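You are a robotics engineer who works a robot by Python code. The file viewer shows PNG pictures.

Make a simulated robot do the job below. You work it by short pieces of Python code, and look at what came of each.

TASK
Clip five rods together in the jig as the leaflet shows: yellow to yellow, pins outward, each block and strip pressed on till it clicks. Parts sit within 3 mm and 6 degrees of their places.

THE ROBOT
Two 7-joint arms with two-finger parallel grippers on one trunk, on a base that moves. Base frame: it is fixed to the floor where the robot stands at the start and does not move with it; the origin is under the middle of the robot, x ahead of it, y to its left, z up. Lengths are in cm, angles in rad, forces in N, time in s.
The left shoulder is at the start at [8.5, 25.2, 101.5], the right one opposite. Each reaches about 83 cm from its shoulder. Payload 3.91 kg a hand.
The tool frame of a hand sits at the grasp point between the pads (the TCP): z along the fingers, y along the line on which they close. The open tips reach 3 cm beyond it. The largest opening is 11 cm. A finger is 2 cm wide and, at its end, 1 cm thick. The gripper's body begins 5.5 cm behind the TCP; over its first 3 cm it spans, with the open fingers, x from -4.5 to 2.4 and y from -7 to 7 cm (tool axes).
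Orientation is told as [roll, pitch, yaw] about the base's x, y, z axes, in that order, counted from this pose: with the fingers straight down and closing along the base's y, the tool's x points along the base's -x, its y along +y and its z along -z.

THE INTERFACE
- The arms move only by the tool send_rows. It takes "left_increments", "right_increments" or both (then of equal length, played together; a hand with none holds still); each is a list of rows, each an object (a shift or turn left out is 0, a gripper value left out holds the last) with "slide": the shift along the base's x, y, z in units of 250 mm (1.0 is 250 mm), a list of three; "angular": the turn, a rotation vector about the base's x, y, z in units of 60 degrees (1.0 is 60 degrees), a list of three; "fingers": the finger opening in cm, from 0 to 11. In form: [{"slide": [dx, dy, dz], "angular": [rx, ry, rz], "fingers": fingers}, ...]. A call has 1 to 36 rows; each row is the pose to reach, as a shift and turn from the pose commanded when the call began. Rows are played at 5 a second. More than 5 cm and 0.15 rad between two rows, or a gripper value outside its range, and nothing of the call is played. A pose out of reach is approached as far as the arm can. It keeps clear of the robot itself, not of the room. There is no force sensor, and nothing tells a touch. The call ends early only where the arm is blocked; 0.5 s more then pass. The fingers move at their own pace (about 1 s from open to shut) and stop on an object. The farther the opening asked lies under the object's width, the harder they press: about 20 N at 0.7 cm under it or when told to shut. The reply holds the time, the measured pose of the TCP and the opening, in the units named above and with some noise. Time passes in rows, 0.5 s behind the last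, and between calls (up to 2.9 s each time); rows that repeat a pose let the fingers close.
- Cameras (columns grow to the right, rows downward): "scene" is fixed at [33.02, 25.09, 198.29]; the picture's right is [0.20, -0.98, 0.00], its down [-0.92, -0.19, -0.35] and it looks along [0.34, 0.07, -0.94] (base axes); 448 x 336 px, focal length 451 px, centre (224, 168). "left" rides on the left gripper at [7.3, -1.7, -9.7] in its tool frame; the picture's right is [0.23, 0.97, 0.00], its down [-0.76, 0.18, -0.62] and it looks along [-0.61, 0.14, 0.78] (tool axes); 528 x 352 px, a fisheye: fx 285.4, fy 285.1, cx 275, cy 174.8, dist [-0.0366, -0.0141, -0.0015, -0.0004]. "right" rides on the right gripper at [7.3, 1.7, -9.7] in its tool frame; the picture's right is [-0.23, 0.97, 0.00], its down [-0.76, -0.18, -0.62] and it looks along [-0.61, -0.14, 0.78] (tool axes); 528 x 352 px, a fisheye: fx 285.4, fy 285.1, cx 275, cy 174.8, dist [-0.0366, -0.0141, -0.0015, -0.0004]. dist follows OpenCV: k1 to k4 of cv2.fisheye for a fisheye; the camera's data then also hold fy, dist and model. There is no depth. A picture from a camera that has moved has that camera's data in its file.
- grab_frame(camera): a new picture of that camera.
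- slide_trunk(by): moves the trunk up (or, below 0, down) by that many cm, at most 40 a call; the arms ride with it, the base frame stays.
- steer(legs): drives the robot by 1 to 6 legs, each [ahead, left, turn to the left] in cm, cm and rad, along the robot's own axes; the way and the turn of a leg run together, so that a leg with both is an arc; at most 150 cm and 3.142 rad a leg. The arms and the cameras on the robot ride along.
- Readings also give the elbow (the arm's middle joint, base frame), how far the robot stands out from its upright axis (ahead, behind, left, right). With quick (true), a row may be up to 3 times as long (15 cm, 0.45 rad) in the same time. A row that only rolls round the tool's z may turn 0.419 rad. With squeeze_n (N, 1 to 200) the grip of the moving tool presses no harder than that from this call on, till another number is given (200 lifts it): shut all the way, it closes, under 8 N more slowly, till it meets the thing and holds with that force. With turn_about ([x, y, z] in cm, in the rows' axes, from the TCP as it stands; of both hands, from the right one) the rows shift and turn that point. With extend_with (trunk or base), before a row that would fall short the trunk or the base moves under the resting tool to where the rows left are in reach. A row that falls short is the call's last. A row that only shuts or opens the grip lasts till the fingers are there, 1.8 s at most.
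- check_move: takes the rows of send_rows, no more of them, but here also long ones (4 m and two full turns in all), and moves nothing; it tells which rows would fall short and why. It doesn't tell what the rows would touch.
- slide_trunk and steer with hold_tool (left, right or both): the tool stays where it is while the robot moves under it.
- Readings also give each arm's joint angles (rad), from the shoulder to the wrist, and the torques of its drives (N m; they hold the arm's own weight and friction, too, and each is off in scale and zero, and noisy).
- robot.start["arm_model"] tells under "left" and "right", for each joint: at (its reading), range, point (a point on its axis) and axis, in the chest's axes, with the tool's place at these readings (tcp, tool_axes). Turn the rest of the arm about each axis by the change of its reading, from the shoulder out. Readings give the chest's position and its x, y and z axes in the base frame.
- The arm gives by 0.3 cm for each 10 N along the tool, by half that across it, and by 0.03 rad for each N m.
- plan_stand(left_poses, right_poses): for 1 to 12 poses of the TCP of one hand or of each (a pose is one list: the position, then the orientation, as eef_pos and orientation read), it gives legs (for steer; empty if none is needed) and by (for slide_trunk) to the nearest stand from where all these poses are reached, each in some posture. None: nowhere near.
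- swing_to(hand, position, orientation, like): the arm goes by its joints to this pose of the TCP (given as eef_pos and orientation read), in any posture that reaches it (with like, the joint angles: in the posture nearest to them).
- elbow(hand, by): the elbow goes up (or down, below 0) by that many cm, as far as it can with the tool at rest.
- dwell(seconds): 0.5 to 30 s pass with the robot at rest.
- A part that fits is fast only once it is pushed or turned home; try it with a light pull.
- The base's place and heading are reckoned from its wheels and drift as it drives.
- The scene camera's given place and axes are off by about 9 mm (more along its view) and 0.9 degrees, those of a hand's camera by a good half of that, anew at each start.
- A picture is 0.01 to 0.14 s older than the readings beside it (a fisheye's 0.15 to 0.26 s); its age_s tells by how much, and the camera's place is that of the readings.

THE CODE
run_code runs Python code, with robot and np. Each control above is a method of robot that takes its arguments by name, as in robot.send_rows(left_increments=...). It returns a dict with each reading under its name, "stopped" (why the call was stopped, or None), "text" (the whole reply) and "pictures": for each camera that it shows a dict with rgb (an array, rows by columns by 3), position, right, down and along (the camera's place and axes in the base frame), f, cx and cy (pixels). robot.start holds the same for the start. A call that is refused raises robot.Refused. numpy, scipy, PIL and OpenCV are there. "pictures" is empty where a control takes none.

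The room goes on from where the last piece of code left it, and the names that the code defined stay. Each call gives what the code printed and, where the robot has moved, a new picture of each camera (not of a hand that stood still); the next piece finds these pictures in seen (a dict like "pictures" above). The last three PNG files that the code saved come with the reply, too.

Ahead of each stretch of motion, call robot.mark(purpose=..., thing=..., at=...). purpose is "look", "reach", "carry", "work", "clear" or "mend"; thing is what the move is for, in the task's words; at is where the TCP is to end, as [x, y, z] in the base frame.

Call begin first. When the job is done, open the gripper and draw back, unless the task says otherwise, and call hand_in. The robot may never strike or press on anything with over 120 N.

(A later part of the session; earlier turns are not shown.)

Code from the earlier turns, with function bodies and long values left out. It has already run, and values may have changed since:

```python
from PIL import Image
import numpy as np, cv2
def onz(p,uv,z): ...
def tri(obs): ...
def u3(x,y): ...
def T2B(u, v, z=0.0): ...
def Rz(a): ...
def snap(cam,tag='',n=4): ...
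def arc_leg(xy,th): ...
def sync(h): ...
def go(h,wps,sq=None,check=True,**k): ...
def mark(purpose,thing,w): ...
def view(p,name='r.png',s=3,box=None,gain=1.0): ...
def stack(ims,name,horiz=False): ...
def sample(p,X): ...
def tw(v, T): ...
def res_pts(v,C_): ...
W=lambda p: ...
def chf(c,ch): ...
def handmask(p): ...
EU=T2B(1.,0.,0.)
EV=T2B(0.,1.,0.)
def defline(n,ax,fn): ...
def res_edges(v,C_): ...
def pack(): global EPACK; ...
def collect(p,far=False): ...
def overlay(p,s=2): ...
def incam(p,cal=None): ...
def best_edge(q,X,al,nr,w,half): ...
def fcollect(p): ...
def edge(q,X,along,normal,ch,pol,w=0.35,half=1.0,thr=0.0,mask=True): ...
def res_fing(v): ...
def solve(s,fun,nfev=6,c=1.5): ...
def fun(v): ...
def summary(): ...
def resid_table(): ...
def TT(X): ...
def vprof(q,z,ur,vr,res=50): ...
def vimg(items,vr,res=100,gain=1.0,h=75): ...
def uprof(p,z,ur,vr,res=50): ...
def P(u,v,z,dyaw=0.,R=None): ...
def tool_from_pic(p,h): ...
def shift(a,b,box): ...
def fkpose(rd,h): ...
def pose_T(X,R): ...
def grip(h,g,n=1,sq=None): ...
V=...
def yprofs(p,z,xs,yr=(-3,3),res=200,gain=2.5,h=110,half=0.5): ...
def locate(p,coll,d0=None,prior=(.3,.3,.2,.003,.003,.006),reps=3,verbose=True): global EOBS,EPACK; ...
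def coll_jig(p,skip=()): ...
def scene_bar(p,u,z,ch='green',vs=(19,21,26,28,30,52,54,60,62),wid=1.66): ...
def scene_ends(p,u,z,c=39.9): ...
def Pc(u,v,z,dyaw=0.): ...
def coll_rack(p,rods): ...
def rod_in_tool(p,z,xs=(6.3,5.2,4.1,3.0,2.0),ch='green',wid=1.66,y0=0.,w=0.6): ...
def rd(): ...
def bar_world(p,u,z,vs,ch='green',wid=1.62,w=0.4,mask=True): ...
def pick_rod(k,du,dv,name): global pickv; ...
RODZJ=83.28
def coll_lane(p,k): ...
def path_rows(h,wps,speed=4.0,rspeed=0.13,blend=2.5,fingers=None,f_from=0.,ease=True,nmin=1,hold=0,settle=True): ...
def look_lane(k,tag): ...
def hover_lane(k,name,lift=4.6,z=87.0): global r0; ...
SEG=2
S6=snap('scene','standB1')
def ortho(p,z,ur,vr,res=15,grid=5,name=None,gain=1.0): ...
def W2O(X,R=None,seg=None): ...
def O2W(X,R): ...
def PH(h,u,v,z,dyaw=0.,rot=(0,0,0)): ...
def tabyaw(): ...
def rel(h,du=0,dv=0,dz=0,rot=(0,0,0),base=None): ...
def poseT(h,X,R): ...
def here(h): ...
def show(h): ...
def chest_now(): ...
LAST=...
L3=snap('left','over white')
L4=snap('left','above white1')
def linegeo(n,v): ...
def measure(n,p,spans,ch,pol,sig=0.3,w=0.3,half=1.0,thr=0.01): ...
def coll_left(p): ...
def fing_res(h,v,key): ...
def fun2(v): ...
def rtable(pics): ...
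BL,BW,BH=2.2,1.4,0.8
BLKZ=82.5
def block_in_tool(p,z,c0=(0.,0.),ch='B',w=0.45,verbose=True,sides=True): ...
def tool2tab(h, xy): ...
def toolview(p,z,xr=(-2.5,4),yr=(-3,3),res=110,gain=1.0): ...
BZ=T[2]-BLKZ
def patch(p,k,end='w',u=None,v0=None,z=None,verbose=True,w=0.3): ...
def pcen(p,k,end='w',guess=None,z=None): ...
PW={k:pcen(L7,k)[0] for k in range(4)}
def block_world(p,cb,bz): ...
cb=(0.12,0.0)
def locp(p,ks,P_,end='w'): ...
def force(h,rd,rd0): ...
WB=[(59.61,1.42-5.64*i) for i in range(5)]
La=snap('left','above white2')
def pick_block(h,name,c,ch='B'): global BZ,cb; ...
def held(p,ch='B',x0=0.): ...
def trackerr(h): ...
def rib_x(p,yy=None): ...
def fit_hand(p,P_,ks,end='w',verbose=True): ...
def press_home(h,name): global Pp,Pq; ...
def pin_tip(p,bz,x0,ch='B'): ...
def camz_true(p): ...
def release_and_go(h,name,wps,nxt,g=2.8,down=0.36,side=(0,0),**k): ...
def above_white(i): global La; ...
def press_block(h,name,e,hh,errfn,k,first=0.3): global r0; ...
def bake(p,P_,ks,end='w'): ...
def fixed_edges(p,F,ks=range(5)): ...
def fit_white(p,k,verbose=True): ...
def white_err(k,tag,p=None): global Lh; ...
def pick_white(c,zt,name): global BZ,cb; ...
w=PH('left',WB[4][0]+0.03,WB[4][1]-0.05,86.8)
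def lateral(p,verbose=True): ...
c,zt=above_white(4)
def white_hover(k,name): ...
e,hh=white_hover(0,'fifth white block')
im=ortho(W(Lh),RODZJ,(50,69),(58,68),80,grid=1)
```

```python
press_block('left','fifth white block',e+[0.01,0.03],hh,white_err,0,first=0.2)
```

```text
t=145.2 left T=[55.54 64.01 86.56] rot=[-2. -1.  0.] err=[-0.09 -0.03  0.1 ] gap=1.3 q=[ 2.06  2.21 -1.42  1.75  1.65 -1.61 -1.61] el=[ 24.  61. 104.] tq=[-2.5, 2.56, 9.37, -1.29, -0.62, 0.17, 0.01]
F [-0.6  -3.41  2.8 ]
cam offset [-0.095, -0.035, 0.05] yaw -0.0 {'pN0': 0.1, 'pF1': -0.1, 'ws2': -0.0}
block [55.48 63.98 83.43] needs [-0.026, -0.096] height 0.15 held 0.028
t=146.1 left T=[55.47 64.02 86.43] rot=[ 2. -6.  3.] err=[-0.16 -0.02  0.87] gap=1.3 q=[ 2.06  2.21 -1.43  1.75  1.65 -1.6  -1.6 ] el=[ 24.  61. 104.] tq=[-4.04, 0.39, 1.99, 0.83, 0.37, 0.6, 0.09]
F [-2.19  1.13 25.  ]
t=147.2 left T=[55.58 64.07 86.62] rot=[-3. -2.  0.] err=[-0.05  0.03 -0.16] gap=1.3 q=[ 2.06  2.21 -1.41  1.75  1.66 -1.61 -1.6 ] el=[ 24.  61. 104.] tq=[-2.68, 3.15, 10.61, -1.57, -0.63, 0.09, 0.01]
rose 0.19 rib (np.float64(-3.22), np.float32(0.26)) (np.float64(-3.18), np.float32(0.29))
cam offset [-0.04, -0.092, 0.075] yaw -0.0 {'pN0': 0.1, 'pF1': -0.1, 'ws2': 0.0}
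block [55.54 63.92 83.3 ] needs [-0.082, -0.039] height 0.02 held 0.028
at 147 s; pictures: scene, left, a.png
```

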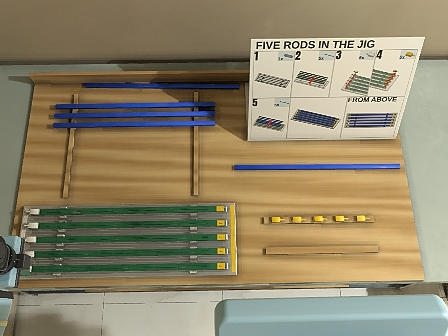

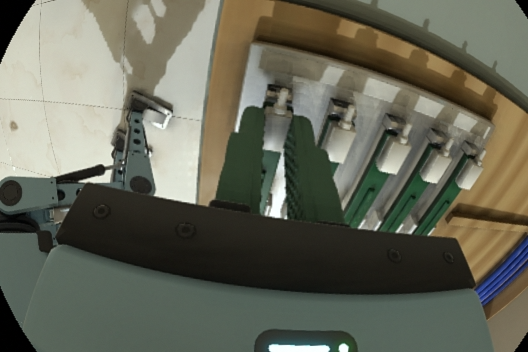

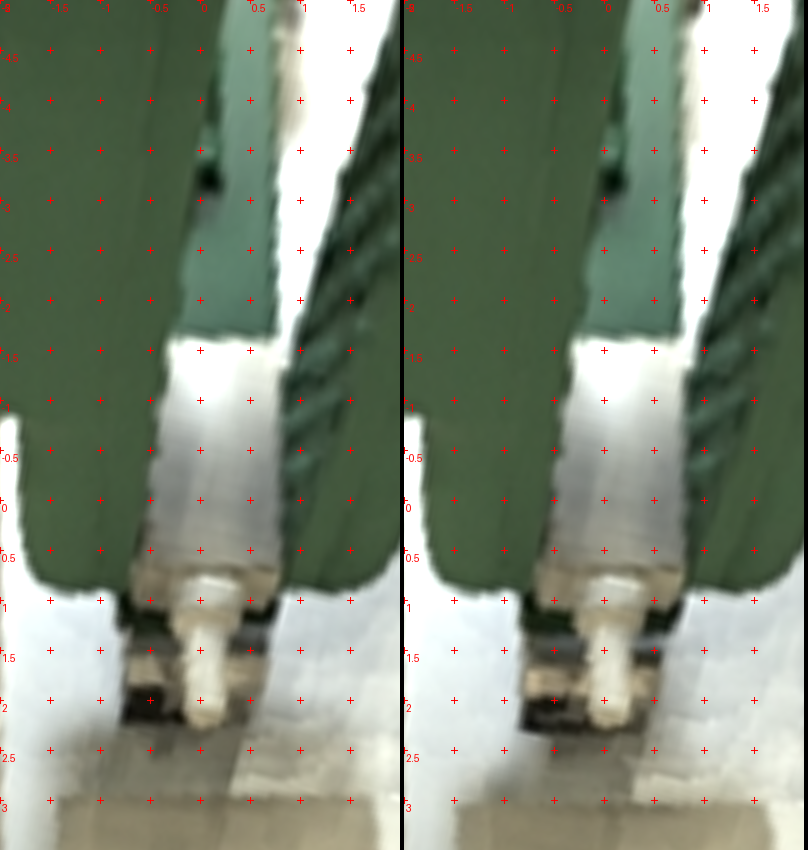

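```python
res=[]
for p in (Pp,Pq):
    f=fit_white(p,0,False); Xt,Rt=W(p)['toolw']; x,_=rib_x(p); res.append(f(TT(Xt+Rt@np.array([x,0,BZ+BH])))); print(f(TT(W(p)['position'])),'rib point',res[-1],f(block_world(p,cb,BZ)))
dd=res[1]-res[0]; print('rib point moved',dd,'-> if the rod had stayed, expected dv =',round(dd[2]*0.76,3))
def prof_rib(p):
    q=incam(p); xs=np.arange(-3.9,-1.3,0.02); X,Y=np.meshgrid(xs,np.linspace(0,0.12,5)); return xs,sample(q,np.stack([X,Y,BZ+BH+0*X],-1)).mean((0,2))
xs,a=prof_rib(Pp); _,b=prof_rib(Pq); print(np.c_[xs,a,b][::5].round(1).T)
```

```text
[53.79 71.1  96.79] rib point [55.55 60.67 83.29] [55.54 63.92 83.3 ]
[53.85 71.2  96.88] rib point [55.55 60.74 83.42] [55.55 63.96 83.41]
rib point moved [-0.    0.07  0.13] -> if the rod had stayed, expected dv = 0.096
[[ -3.9  -3.8  -3.7  -3.6  -3.5  -3.4  -3.3  -3.2  -3.1  -3.   -2.9  -2.8  -2.7  -2.6  -2.5  -2.4  -2.3  -2.2  -2.1  -2.   -1.9  -1.8  -1.7  -1.6
   -1.5  -1.4]
 [ 42.2  43.8  59.8  65.5  78.7  51.2  18.    7.4  27.2  57.8  63.2  65.7  72.4  76.9  79.   80.1  80.   79.7  77.8  76.8  76.5  74.   63.4 131.
  217.3 212.1]
 [ 42.1  44.1  61.3  66.3  78.1  58.9  27.   11.3  21.4  48.1  63.2  67.6  74.2  77.5  80.1  82.1  82.5  81.8  80.3  78.7  78.3  75.6  66.  133.
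  219.6 215.8]]
at 147 s; pictures: none, as the robot has not moved
```

```python
go('left',[rel('left',0,-0.05,0.3)],speed=0.3,ease=False,hold=1); Pr=snap('left','white5 pulled more')
for p in (Pp,Pr):
    f=fit_white(p,0,False); x,_=rib_x(p); print(f(block_world(p,cb,BZ)),x)
stack([toolview(p,BZ+BH,xr=(-5,3.5),yr=(-2,2),res=100,gain=1.4) for p in(Pp,Pr)],'a.png',True)
```

```text
t=148.1 left T=[55.43 64.11 87.02] rot=[ 3. -2.  1.] err=[-0.2   0.12 -0.06] gap=1.3 q=[ 2.05  2.22 -1.4   1.75  1.66 -1.62 -1.6 ] el=[ 24.  61. 104.] tq=[-2.83, 2.3, 10.31, -0.48, 0.15, 0.09, 0.0]
[55.54 63.92 83.3 ] -3.22
[55.45 64.02 83.77] -3.18
at 148 s; pictures: scene, left, a.png
```

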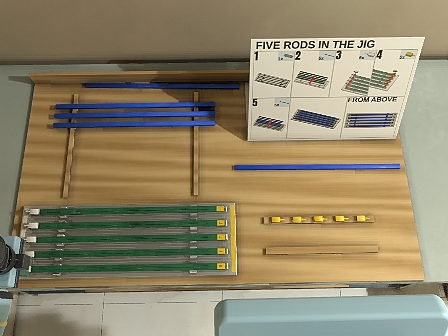

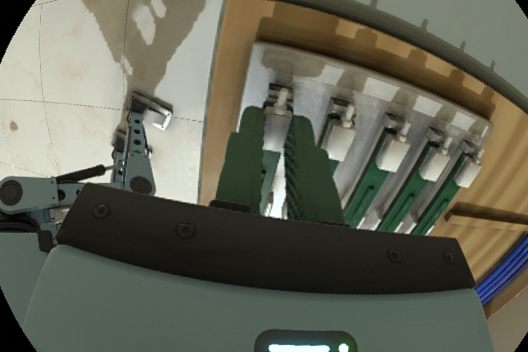

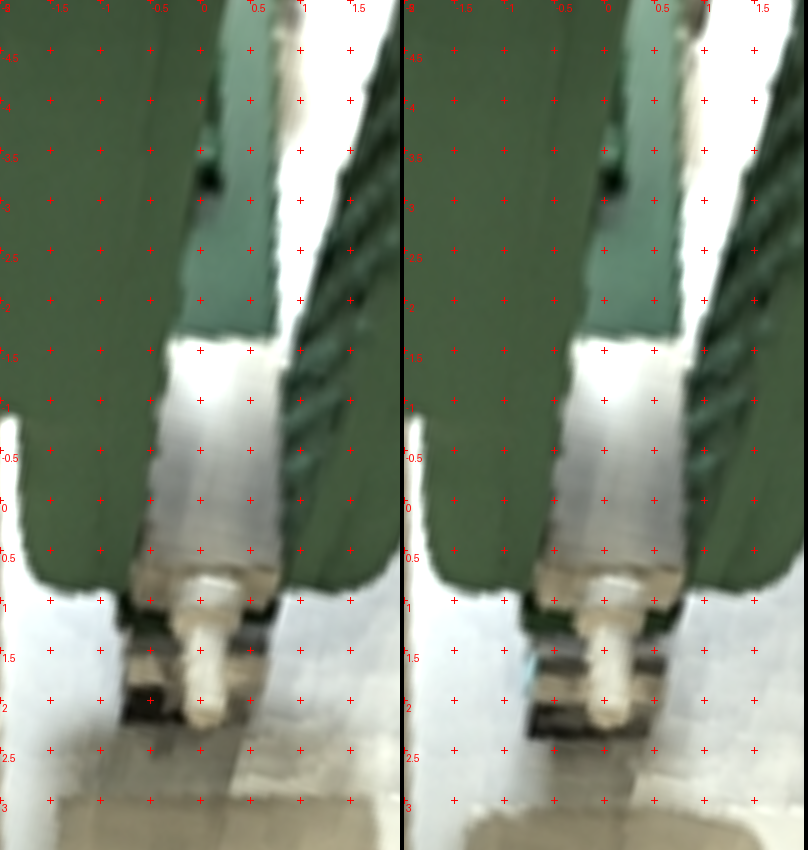

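```python
h='left'; w=PH('left',60,27,99)
mark('clear','fifth white block',w)
go(h,[rel(h,0.04,-0.12,-0.55)],speed=0.3,ease=False,settle=False)
grip(h,2.8); Lr=snap(h,'white5 released'); print(fit_white(Lr,0,False)(TT(W(Lr)['toolw'][0])))
go(h,[rel(h,0,0,6),w],speed=4.6,blend=3.5,hold=1,fingers=7.0,f_from=0.25)
Ly=snap('left','yellow ends'); S7=snap('scene','white done')
view(Ly,'l.png')
stack([ortho(W(S7),84.08,(52,74),(58,70),50,grid=1,gain=1.3),ortho(W(Ly),RODZJ,(52,74),(10,24),50,grid=1)],'a.png',True)
```

```text
t=148.8 left T=[55.64 63.98 86.46] rot=[ 1. -2.  0.] err=[-0.03  0.11 -0.07] gap=1.3 q=[ 2.05  2.22 -1.42  1.76  1.66 -1.61 -1.6 ] el=[ 24.  61. 105.] tq=[-1.94, 2.17, 10.07, -0.45, 0.12, 0.13, -0.01]
t=149.4 left T=[55.66 63.97 86.46] rot=[ 1. -2.  0.] err=[-0.02  0.1  -0.07] gap=2.79 q=[ 2.05  2.22 -1.42  1.76  1.66 -1.61 -1.6 ] el=[ 24.  61. 105.] tq=[-2.68, 2.63, 10.1, -0.58, 0.05, 0.04, 0.0]
[55.59 63.99 86.57]
t=153.7 left T=[60.05 26.92 99.07] rot=[ 1. -1.  0.] err=[ 0.05 -0.08  0.07] gap=6.98 q=[ 0.59  1.95  0.39  2.17  2.09 -1.63 -0.44] el=[ 44.  54. 115.] tq=[6.19, 12.32, 7.73, -3.41, 0.01, 0.0, 0.02]
at 154 s; pictures: scene, left, l.png, a.png
```

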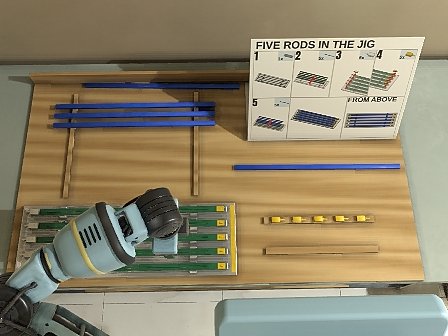

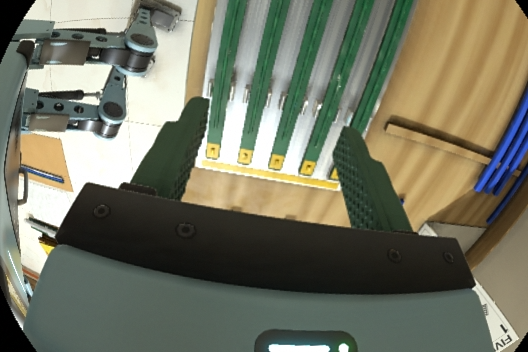

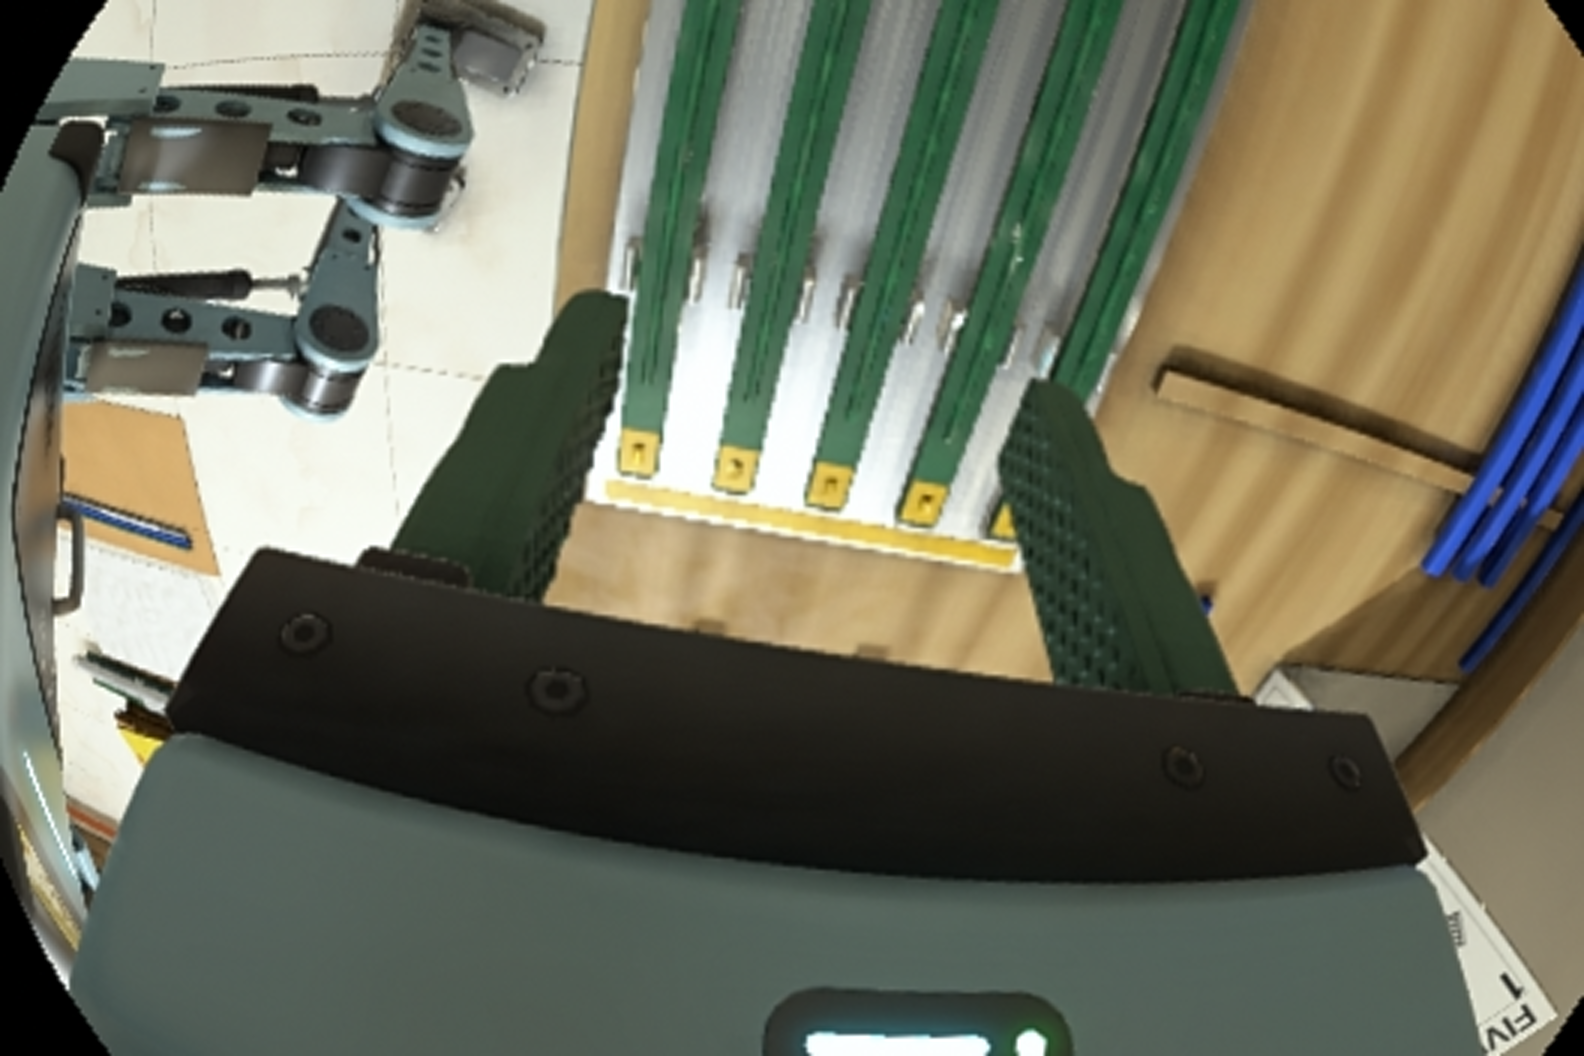

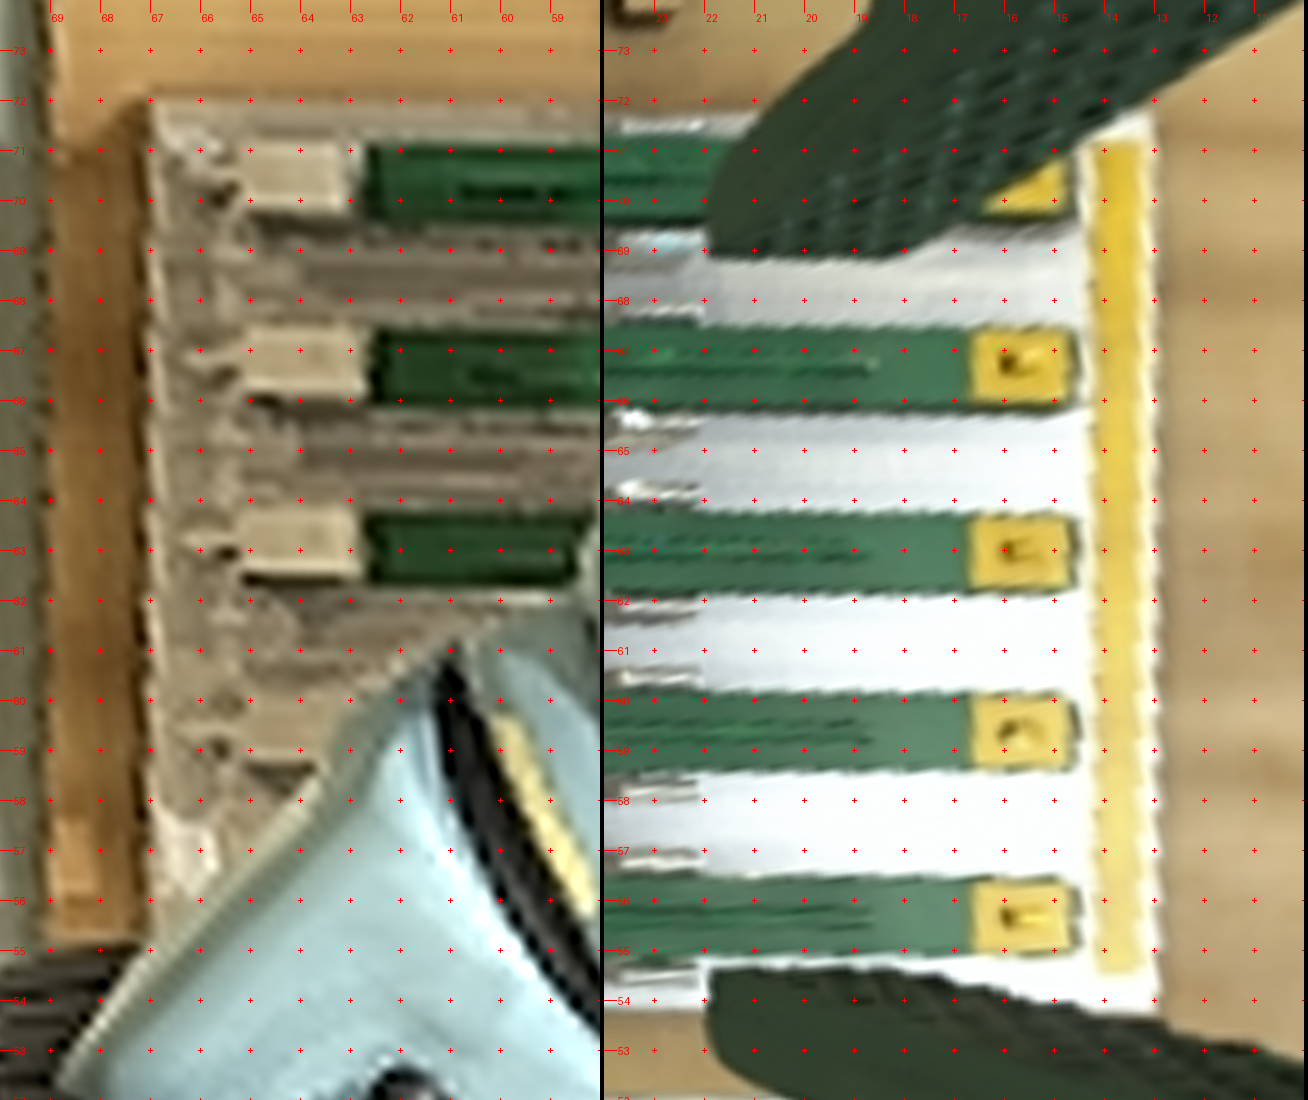

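```python
X,e=tri([(W(L3),u3(317,135)),(W(L4),u3(278,97)),(W(Ly),u3(335,328))]); print(TT(X),e)
x,y,th=LAST['robot x, y, heading']; Xo=W2O(X); print('robot frame',Rz(-th)@(Xo-[x,y,0]))
for nm,uv,z in(('left knee front',u3(470,125),X[2]),('left toe',u3(543,40),2),('left toe2',u3(515,95),2)):
    print(nm,Rz(-th)@(W2O(onz(W(Ly),uv,z))-[x,y,0]))
for nm,uv,z in(('right toe',u3(470,45),2),('right toe2',u3(432,100),2),('right knee front',u3(362,135),X[2])):
    print(nm,Rz(-th)@(W2O(onz(W(L3),uv,z))-[x,y,0]))
```

```text
[20.07 -3.93 43.5 ] [array([-0.3,  0.5]), array([-0.7, -0.1]), array([ 0.8, -0.4])]
robot frame [12.79 -6.94 43.5 ]
left knee front [16.4 17.4 43.5]
left toe [ 9.36 16.01  2.  ]
left toe2 [10.06  7.69  2.  ]
right toe [ 9.75 -6.64  2.  ]
right toe2 [  8.76 -15.59   2.  ]
right knee front [16.96 -4.79 43.5 ]
at 154 s; pictures: none, as the robot has not moved
```

```python
def drive(u,v_,relh):
    global LAST,SEG
    o=V.get('odo%d'%SEG,np.zeros(3)); leg=arc_leg(W2O(tw(V,[u,v_,0.])),tabyaw()+relh); print(leg)
    LAST=robot.steer(legs=[leg]); SEG+=1; V['odo%d'%SEG]=o.copy(); sync('left'); sync('right')
    print({k:v for k,v in LAST.items() if k in('stopped','cut short','robot x, y, heading','time_s')}); show('left'); show('right')
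mark('reach','first yellow block',PH('right',68,-12,98.5))
drive(20.5,12.5,0.1)
R12=snap('right','standB2'); view(R12,gain=1.1)
for name,wps in dict(a=[PH('right',67.6,-4,93),PH('right',67.6,1.4,85),PH('right',67.6,5,91),PH('right',55.7,16,86),PH('right',62,0,91),PH('right',67.6,-21,85)],b=[PH('right',67.6,-4,93),PH('right',70.5,16,86),PH('right',75,0,91),PH('right',83,-10,84)]).items():
    rows,end=path_rows('right',wps,speed=4.9,rspeed=.14); print(name,len(rows),robot.check_move(right_increments=rows[:36])['text'])
```

```text
[8.426527679597545, 6.342978144323921, 0.5243285718007697]
{'stopped': None, 'time_s': 155.8, 'robot x, y, heading': [16.96, 16.61, 0.35]}
t=155.8 left T=[52.34 53.81 99.02] rot=[  0.  -1. 530.] err=[0. 0. 0.] gap=6.98 q=[ 0.59  1.95  0.39  2.17  2.09 -1.64 -0.44] el=[ 25.  69. 114.] tq=[5.26, 13.56, 7.91, -3.88, 0.04, 0.08, 0.05]
t=155.8 right T=[ 67.55 -12.89  98.59] rot=[    2.     1. -1032.] err=[0. 0. 0.] gap=5.04 q=[ 2.46  1.06 -1.39  2.    1.88 -1.89  0.57] el=[ 53. -36. 107.] tq=[13.63, -2.16, 6.49, -2.02, -0.11, 0.02, -0.03]
a 27 every row is in reach
b 23 every row is in reach
at 156 s; pictures: scene, right, left, r.png
```

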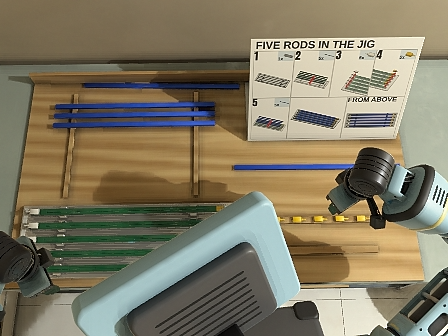

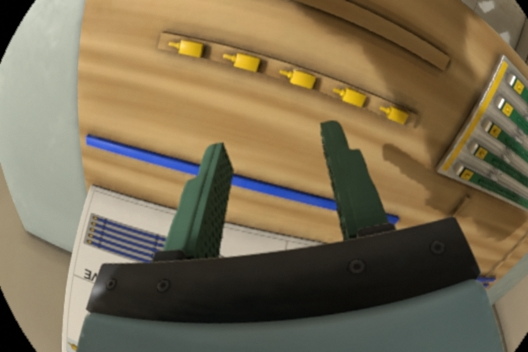

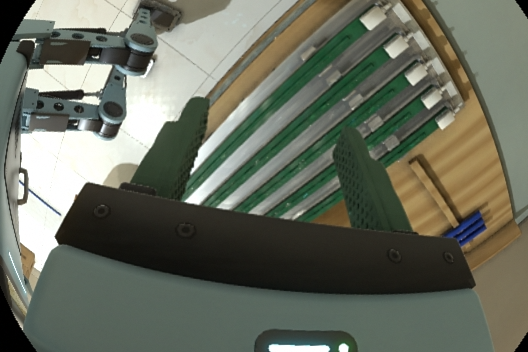

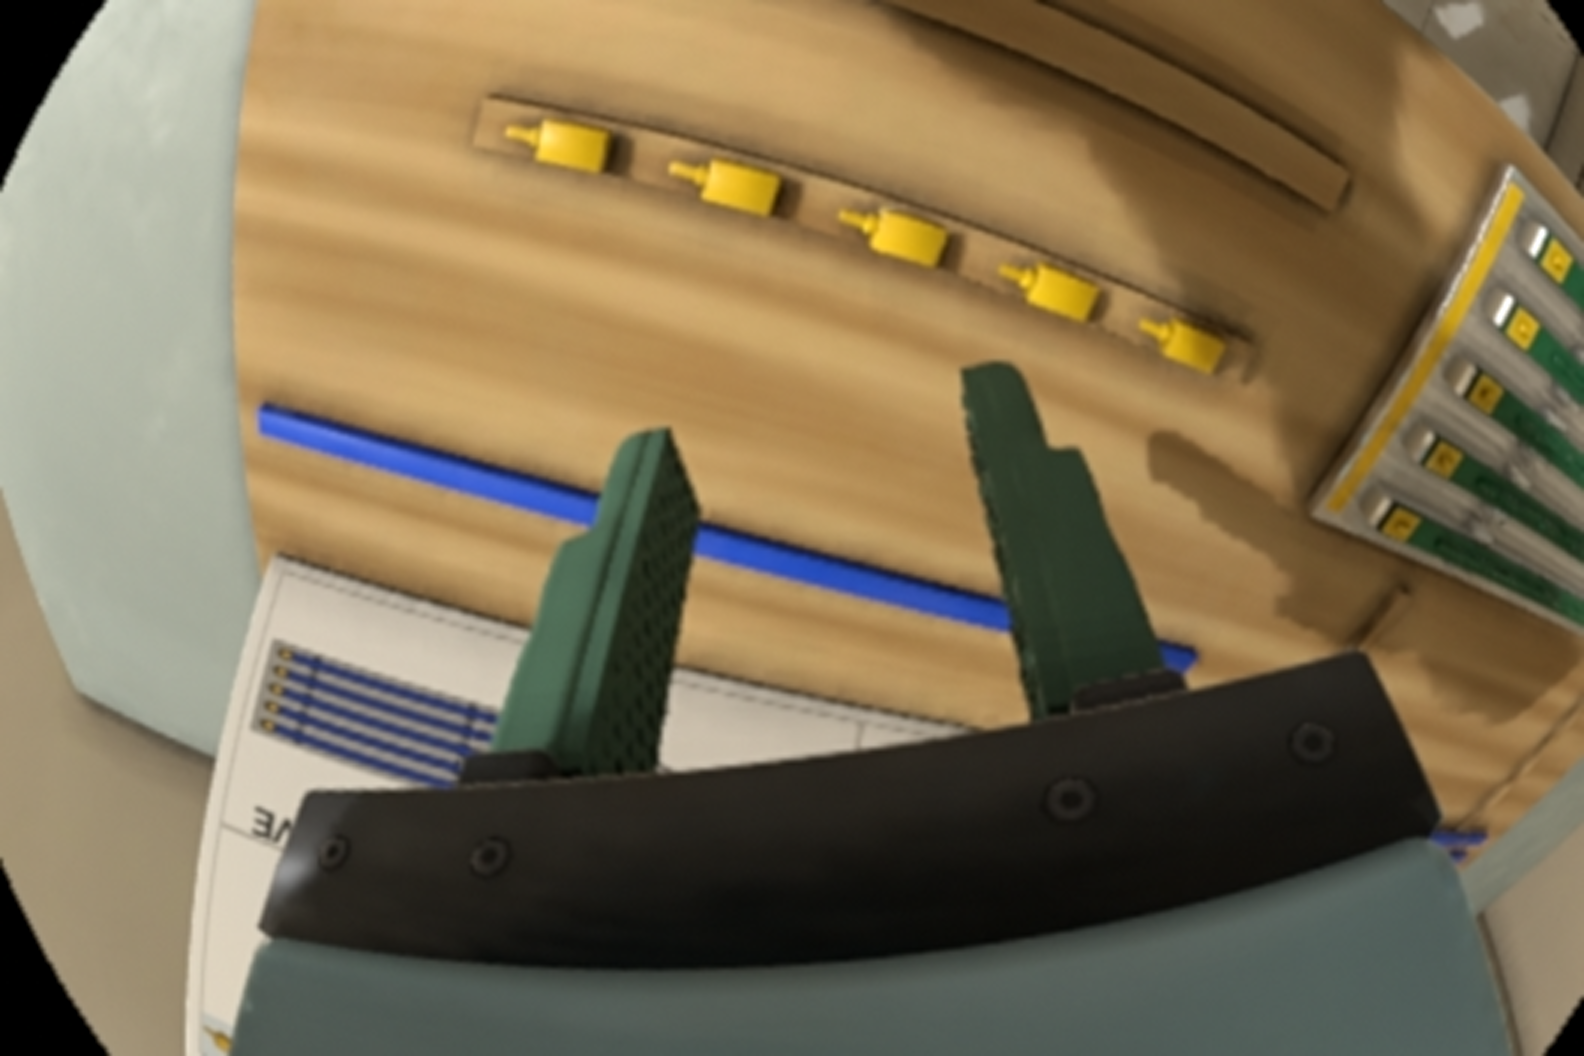

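```python
def coll_yel(p,blocks=range(5)):
    cu=TT(W(p)['position'])
    for i in blocks:
        n='yb%d'%i; u,v_=V[n]
        if cu[0]<u+0.7: measure(n+'F',p,[v_-.5,v_+.5],'yel',-1,.4,half=.3,w=WW)
        if abs(cu[0]-u)<3: measure(n+'N',p,[v_-.5,v_+.5],'yel',1,.5,half=.3,w=WW)
        if cu[1]<v_+1.1: measure(n+'L',p,[u-.3,u+.3],'yel',-1,.4,half=.2,w=WW)
    measure('ysR',p,[56,59,62,65,68,70.5],'yel',1,0.3,w=max(.5,WW),half=.6); measure('ysL',p,[56,59,62,65,68,70.5],'yel',-1,0.3,w=max(.5,WW),half=.6)
    measure('boR',p,np.arange(62,88,4),'yel',1,0.4,w=1.0,half=1.5,thr=.05)
    measure('ybarN',p,[-1,-6.5,-12,-18],'lin',1,.6,half=.4,w=WW)
    for n in('rsF',): measure(n,p,np.arange(-30,12,5),'blue',-1,.4,w=max(.5,WW))
    if cu[0]>54: measure('boN',p,np.arange(-20,20,4),'wood',1,.5,w=.5)
for i in range(5):
    V.setdefault('yb%d'%i,np.array([67.63,1.4-5.64*i])); n='yb%d'%i
    defline(n+'N','v',lambda v,n=n:(v[n][0]-0.7,BLKZ,0)); defline(n+'F','v',lambda v,n=n:(v[n][0]+0.7,BLKZ,0))
    defline(n+'L','u',lambda v,n=n:(v[n][1]+1.1,BLKZ,0))
V['yb0']=np.array([67.63,1.4])
stack([ortho(W(p),82.3,(50,90),(-38,22),19,grid=2) for p in(S6,R12)],'a.png')
```

```text
at 156 s; pictures: a.png
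```

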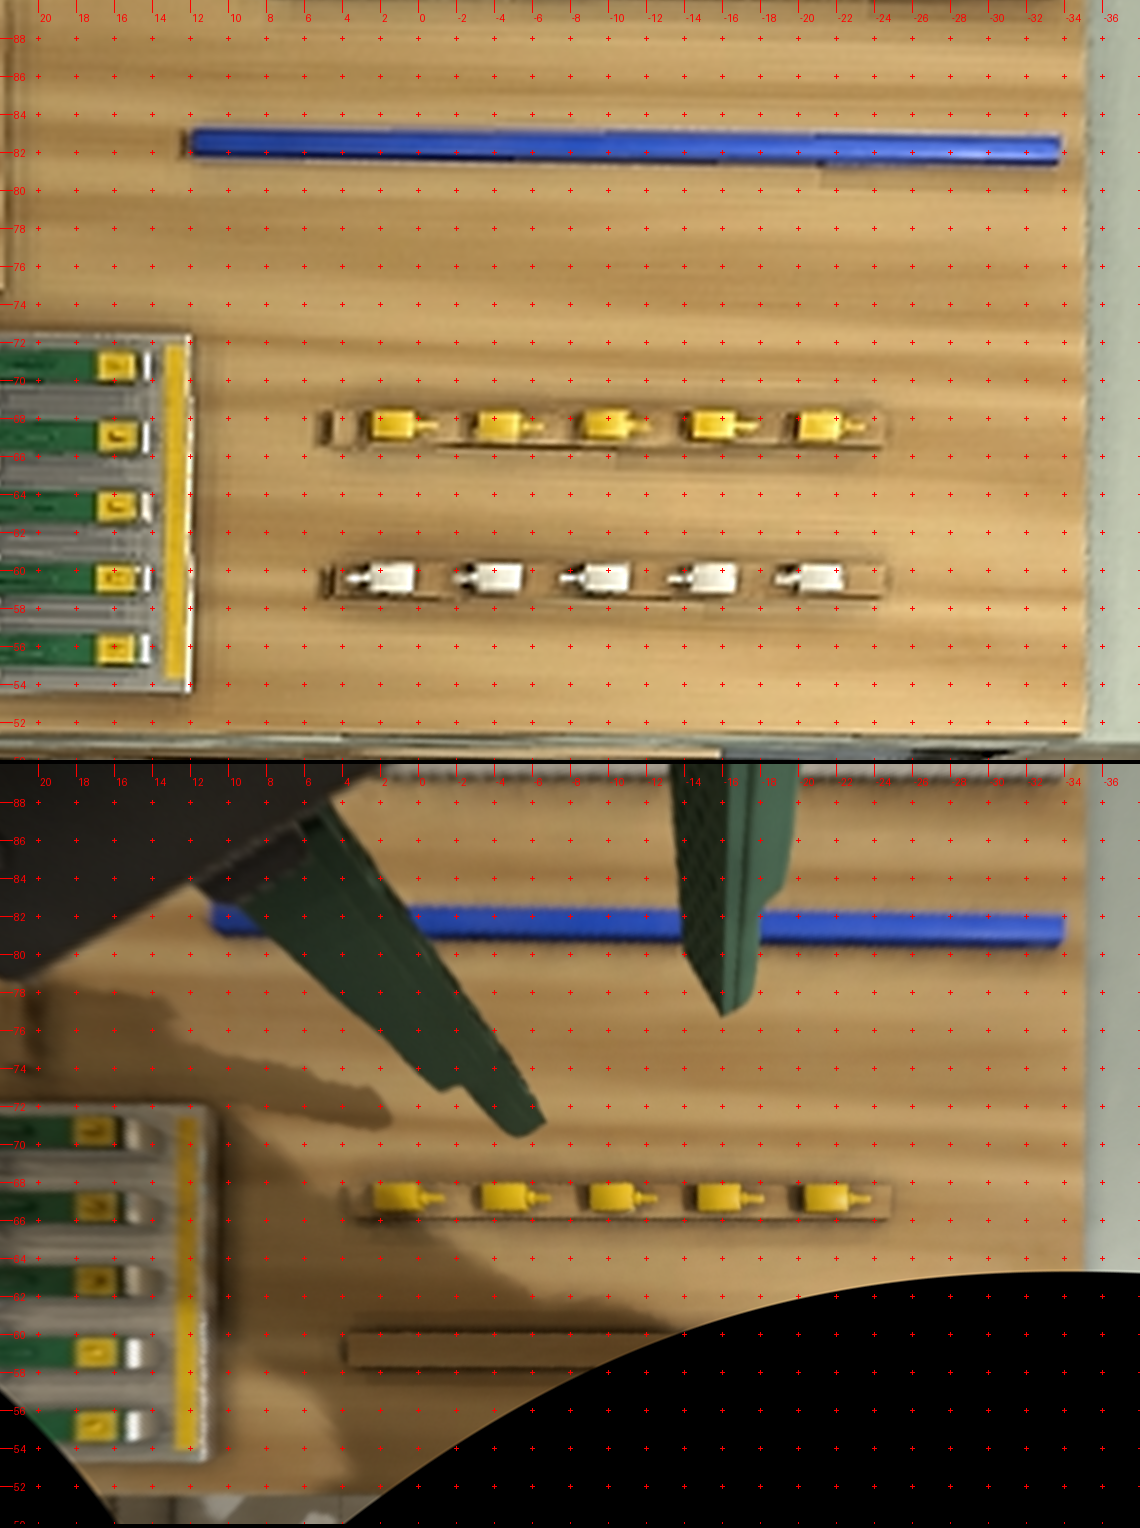

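```python
import inspect
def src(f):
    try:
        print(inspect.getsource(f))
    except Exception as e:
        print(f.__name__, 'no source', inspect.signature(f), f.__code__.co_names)
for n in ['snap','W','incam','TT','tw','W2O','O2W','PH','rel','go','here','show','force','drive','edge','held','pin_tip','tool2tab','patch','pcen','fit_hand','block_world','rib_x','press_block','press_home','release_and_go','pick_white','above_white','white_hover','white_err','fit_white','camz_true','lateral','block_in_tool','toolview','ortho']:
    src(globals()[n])
print({k:(np.round(v,4) if not isinstance(v,(int,float)) else round(v,4)) for k,v in V.items()})
```

```text
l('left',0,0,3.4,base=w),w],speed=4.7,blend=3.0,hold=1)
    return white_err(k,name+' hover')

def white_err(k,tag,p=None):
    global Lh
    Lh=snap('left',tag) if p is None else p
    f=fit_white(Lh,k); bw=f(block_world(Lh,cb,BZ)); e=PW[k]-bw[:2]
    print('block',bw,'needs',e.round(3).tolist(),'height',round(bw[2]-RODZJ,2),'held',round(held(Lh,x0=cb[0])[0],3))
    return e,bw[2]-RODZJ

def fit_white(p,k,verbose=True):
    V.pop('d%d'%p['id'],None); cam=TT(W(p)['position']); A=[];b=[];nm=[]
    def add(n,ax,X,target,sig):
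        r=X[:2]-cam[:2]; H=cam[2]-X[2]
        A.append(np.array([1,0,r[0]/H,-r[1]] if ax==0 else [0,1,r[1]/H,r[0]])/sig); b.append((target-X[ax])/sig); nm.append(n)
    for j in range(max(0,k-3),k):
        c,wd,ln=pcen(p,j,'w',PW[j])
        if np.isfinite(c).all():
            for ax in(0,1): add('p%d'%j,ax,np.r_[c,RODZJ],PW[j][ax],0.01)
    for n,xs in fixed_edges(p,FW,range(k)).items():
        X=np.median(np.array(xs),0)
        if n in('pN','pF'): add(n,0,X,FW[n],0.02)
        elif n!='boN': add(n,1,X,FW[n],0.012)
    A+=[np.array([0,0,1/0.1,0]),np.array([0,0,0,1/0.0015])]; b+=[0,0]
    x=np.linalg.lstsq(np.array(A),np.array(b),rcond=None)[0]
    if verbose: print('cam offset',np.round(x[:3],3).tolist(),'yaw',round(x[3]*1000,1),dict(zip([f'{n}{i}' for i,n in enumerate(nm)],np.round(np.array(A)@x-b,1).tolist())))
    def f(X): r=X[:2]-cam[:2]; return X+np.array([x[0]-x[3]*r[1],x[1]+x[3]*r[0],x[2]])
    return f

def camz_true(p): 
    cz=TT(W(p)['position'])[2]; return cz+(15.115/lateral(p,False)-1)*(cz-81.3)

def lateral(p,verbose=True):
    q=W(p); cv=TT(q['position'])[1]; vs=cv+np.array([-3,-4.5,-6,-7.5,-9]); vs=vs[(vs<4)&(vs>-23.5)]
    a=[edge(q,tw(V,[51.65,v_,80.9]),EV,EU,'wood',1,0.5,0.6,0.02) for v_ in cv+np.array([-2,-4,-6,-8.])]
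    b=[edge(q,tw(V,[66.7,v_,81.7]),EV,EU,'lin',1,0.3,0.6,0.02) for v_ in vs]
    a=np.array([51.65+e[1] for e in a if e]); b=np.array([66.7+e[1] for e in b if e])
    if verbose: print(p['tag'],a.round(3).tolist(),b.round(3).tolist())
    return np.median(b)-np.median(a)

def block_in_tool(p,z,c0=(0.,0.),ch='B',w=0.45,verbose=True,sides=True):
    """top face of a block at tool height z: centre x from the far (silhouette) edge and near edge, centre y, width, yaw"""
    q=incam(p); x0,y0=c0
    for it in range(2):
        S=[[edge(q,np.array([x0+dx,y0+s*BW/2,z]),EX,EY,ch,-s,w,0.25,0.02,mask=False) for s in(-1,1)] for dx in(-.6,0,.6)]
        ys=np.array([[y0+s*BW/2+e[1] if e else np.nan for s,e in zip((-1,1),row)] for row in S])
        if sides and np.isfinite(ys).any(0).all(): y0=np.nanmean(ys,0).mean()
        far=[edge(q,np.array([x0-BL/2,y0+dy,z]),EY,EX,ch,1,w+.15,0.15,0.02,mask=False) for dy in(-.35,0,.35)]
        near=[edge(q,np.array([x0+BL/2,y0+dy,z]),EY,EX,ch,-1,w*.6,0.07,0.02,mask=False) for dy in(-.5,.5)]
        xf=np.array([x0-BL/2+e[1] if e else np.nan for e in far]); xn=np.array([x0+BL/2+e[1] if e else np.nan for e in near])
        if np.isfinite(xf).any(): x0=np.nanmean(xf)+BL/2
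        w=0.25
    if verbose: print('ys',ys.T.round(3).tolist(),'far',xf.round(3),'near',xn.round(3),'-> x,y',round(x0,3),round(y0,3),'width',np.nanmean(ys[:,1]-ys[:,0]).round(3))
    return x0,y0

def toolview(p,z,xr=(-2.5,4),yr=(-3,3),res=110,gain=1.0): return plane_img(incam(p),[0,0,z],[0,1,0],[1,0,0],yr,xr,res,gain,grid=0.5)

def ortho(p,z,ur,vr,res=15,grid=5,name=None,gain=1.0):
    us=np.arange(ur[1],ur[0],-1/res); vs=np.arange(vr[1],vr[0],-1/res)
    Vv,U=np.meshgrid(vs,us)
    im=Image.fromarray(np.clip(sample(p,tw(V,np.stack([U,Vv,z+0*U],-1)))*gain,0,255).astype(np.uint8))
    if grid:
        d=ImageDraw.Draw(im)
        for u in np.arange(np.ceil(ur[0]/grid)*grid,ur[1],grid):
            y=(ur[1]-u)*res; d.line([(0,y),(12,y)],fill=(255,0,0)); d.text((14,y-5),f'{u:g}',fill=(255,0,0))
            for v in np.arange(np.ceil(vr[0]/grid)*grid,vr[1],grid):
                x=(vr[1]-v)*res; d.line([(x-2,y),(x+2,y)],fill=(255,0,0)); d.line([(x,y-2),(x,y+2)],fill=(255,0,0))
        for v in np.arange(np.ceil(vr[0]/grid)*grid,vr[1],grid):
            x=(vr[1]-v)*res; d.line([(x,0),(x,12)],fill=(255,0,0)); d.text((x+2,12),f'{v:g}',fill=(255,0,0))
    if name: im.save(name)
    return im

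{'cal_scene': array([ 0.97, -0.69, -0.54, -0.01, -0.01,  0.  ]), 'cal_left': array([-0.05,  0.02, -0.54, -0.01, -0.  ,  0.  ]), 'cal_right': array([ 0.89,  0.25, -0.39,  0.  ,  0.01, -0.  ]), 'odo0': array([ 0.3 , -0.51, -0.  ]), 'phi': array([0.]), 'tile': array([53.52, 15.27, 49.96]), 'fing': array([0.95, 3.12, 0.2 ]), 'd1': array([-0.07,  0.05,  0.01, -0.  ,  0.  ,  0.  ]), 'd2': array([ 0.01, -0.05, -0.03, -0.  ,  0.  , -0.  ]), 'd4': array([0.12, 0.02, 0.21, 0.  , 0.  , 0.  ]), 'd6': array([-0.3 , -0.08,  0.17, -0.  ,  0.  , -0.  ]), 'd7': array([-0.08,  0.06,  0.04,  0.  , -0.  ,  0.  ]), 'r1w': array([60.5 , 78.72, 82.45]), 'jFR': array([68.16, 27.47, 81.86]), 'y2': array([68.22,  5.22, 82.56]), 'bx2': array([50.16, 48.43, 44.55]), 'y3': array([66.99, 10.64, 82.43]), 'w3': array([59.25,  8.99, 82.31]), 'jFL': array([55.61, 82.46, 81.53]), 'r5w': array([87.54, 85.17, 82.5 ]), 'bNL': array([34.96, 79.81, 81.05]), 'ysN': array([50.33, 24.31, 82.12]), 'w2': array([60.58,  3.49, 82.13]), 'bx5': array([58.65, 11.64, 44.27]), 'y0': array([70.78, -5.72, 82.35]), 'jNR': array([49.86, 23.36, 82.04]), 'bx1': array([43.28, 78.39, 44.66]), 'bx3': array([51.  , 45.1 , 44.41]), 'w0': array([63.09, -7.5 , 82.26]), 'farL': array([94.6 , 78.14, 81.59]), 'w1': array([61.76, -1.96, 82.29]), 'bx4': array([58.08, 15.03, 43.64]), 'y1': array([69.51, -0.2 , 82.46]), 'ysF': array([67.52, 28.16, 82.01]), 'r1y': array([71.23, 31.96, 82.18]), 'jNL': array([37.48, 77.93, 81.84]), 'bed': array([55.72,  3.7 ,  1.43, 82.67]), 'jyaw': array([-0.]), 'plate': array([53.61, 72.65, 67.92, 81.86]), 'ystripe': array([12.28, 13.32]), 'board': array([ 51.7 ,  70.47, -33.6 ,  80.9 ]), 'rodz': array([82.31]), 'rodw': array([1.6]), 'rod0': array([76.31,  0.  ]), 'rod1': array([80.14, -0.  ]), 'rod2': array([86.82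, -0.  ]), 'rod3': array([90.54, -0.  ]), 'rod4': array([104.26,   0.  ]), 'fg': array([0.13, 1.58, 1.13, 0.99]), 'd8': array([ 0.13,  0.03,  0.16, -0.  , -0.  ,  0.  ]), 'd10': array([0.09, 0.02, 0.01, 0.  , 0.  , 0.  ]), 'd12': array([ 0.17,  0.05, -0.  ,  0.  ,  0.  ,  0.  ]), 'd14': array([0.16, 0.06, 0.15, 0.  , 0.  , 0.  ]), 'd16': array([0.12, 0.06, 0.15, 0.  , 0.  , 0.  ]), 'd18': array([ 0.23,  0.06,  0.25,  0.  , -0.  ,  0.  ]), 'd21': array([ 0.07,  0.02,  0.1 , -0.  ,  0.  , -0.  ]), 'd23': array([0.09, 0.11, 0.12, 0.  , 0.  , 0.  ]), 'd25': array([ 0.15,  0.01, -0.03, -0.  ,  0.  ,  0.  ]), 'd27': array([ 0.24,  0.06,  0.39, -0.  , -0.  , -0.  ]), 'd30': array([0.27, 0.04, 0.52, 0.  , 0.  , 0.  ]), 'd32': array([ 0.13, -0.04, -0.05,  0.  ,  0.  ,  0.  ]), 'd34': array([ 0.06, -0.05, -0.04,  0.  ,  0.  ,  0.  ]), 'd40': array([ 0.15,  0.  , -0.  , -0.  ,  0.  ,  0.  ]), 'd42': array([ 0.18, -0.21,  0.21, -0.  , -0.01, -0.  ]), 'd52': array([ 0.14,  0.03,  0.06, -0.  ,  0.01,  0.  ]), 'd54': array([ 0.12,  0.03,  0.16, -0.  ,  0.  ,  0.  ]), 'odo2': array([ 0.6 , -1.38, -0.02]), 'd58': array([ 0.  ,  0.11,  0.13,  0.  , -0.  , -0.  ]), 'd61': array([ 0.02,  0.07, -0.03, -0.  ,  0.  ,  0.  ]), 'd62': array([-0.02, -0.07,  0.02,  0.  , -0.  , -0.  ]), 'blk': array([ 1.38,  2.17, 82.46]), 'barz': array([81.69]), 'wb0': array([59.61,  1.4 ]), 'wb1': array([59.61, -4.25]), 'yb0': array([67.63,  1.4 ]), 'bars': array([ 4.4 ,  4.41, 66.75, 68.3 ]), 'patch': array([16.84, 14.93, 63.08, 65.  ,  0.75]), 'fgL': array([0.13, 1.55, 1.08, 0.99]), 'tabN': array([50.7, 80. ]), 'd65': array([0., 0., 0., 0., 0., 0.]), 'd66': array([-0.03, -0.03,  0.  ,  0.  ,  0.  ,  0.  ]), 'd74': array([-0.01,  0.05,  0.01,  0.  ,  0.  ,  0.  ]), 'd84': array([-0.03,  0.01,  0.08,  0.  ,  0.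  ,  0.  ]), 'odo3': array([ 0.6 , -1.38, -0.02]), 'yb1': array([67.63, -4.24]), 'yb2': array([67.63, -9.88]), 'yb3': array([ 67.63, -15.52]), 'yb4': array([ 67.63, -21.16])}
at 156 s; pictures: none, as the robot has not moved
```

```python
V['odo3']=V['odo2'].copy(); V['odo3'][:2]+=T2B(.45,.3,0.)[:2]
print(T2B(0,0,0),T2B(.45,.3,0))
R13=snap('right','B2 again'); S13=snap('scene','B2')
view(R13,'a.png',2); view(S13,'b.png',2)
ortho(W(R13),82.5,(56,76),(-12,20),res=35,grid=2,name='c.png')
show('right'); show('left')
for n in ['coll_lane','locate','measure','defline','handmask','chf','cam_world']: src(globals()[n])
```

```text
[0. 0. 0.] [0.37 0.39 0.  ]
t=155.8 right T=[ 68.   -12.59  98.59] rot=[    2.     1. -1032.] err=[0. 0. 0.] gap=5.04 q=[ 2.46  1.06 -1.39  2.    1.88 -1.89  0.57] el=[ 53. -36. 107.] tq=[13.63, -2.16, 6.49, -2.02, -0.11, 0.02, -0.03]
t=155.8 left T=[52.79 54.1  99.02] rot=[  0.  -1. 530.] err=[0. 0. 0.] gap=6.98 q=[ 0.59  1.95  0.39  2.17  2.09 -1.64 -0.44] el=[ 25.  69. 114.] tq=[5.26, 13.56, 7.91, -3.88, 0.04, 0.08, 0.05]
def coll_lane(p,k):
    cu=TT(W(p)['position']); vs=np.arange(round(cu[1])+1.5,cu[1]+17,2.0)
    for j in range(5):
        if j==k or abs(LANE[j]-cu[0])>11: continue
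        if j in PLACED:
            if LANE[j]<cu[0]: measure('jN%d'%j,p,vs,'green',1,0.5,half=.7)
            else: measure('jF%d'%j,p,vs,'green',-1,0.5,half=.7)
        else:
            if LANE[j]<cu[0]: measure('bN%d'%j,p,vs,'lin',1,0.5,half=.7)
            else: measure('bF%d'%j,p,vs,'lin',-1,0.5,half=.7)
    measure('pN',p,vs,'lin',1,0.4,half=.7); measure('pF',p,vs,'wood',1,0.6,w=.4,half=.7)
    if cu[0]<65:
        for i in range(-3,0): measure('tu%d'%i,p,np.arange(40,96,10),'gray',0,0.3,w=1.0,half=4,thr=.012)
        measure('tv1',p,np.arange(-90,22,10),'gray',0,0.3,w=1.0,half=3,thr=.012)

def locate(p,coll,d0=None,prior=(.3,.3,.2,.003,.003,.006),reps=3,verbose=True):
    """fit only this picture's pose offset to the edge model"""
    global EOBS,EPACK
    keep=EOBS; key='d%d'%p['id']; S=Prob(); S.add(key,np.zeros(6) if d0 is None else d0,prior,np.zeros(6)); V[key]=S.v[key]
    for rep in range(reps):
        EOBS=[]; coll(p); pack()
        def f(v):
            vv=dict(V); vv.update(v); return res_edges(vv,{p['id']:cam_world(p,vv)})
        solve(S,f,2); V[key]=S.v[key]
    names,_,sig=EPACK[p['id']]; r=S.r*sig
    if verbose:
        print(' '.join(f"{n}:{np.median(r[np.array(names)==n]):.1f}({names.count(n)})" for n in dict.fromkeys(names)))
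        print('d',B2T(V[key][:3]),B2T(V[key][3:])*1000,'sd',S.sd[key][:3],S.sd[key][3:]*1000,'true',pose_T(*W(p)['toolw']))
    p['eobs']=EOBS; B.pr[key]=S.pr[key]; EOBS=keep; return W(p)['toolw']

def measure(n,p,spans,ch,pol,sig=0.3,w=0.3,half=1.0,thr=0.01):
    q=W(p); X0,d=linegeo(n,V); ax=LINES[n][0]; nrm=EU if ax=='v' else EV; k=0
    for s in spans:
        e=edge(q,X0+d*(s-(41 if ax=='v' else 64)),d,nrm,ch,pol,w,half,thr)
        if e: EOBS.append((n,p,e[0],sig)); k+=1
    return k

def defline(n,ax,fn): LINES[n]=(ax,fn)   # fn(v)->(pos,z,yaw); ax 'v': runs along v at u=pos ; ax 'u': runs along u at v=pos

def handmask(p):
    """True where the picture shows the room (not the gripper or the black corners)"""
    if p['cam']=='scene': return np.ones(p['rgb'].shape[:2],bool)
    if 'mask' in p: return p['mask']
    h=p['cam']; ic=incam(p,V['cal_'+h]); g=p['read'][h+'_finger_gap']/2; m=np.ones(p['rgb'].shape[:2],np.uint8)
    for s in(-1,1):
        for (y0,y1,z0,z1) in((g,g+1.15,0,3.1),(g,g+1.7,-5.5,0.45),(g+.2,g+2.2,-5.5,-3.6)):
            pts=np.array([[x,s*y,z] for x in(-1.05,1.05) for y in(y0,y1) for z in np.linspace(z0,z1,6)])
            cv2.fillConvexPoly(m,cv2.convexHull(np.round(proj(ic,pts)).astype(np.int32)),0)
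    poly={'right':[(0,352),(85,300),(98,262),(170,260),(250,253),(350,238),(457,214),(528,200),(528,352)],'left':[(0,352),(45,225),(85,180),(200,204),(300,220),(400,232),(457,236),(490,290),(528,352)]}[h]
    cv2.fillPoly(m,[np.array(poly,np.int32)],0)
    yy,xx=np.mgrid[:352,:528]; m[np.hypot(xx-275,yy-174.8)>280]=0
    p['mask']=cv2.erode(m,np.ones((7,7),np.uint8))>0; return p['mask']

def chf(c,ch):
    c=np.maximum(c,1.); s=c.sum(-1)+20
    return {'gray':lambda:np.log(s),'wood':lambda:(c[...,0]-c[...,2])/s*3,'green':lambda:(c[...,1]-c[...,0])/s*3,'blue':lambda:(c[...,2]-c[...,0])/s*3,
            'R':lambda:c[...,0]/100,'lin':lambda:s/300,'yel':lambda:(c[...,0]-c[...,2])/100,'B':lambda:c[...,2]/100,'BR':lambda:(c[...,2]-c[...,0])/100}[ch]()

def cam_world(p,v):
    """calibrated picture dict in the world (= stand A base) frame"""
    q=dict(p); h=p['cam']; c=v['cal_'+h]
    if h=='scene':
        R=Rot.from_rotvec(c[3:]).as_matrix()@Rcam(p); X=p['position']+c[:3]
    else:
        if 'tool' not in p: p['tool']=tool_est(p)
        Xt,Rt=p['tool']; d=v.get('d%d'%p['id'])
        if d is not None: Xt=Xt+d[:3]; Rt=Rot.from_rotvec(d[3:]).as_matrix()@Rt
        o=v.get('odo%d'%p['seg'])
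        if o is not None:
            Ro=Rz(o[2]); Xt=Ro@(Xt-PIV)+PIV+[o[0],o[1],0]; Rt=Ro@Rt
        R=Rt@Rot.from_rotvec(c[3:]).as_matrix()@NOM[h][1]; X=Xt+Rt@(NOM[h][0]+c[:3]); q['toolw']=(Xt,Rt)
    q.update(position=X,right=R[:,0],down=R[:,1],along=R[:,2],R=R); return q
at 156 s; pictures: a.png, b.png, c.png
```

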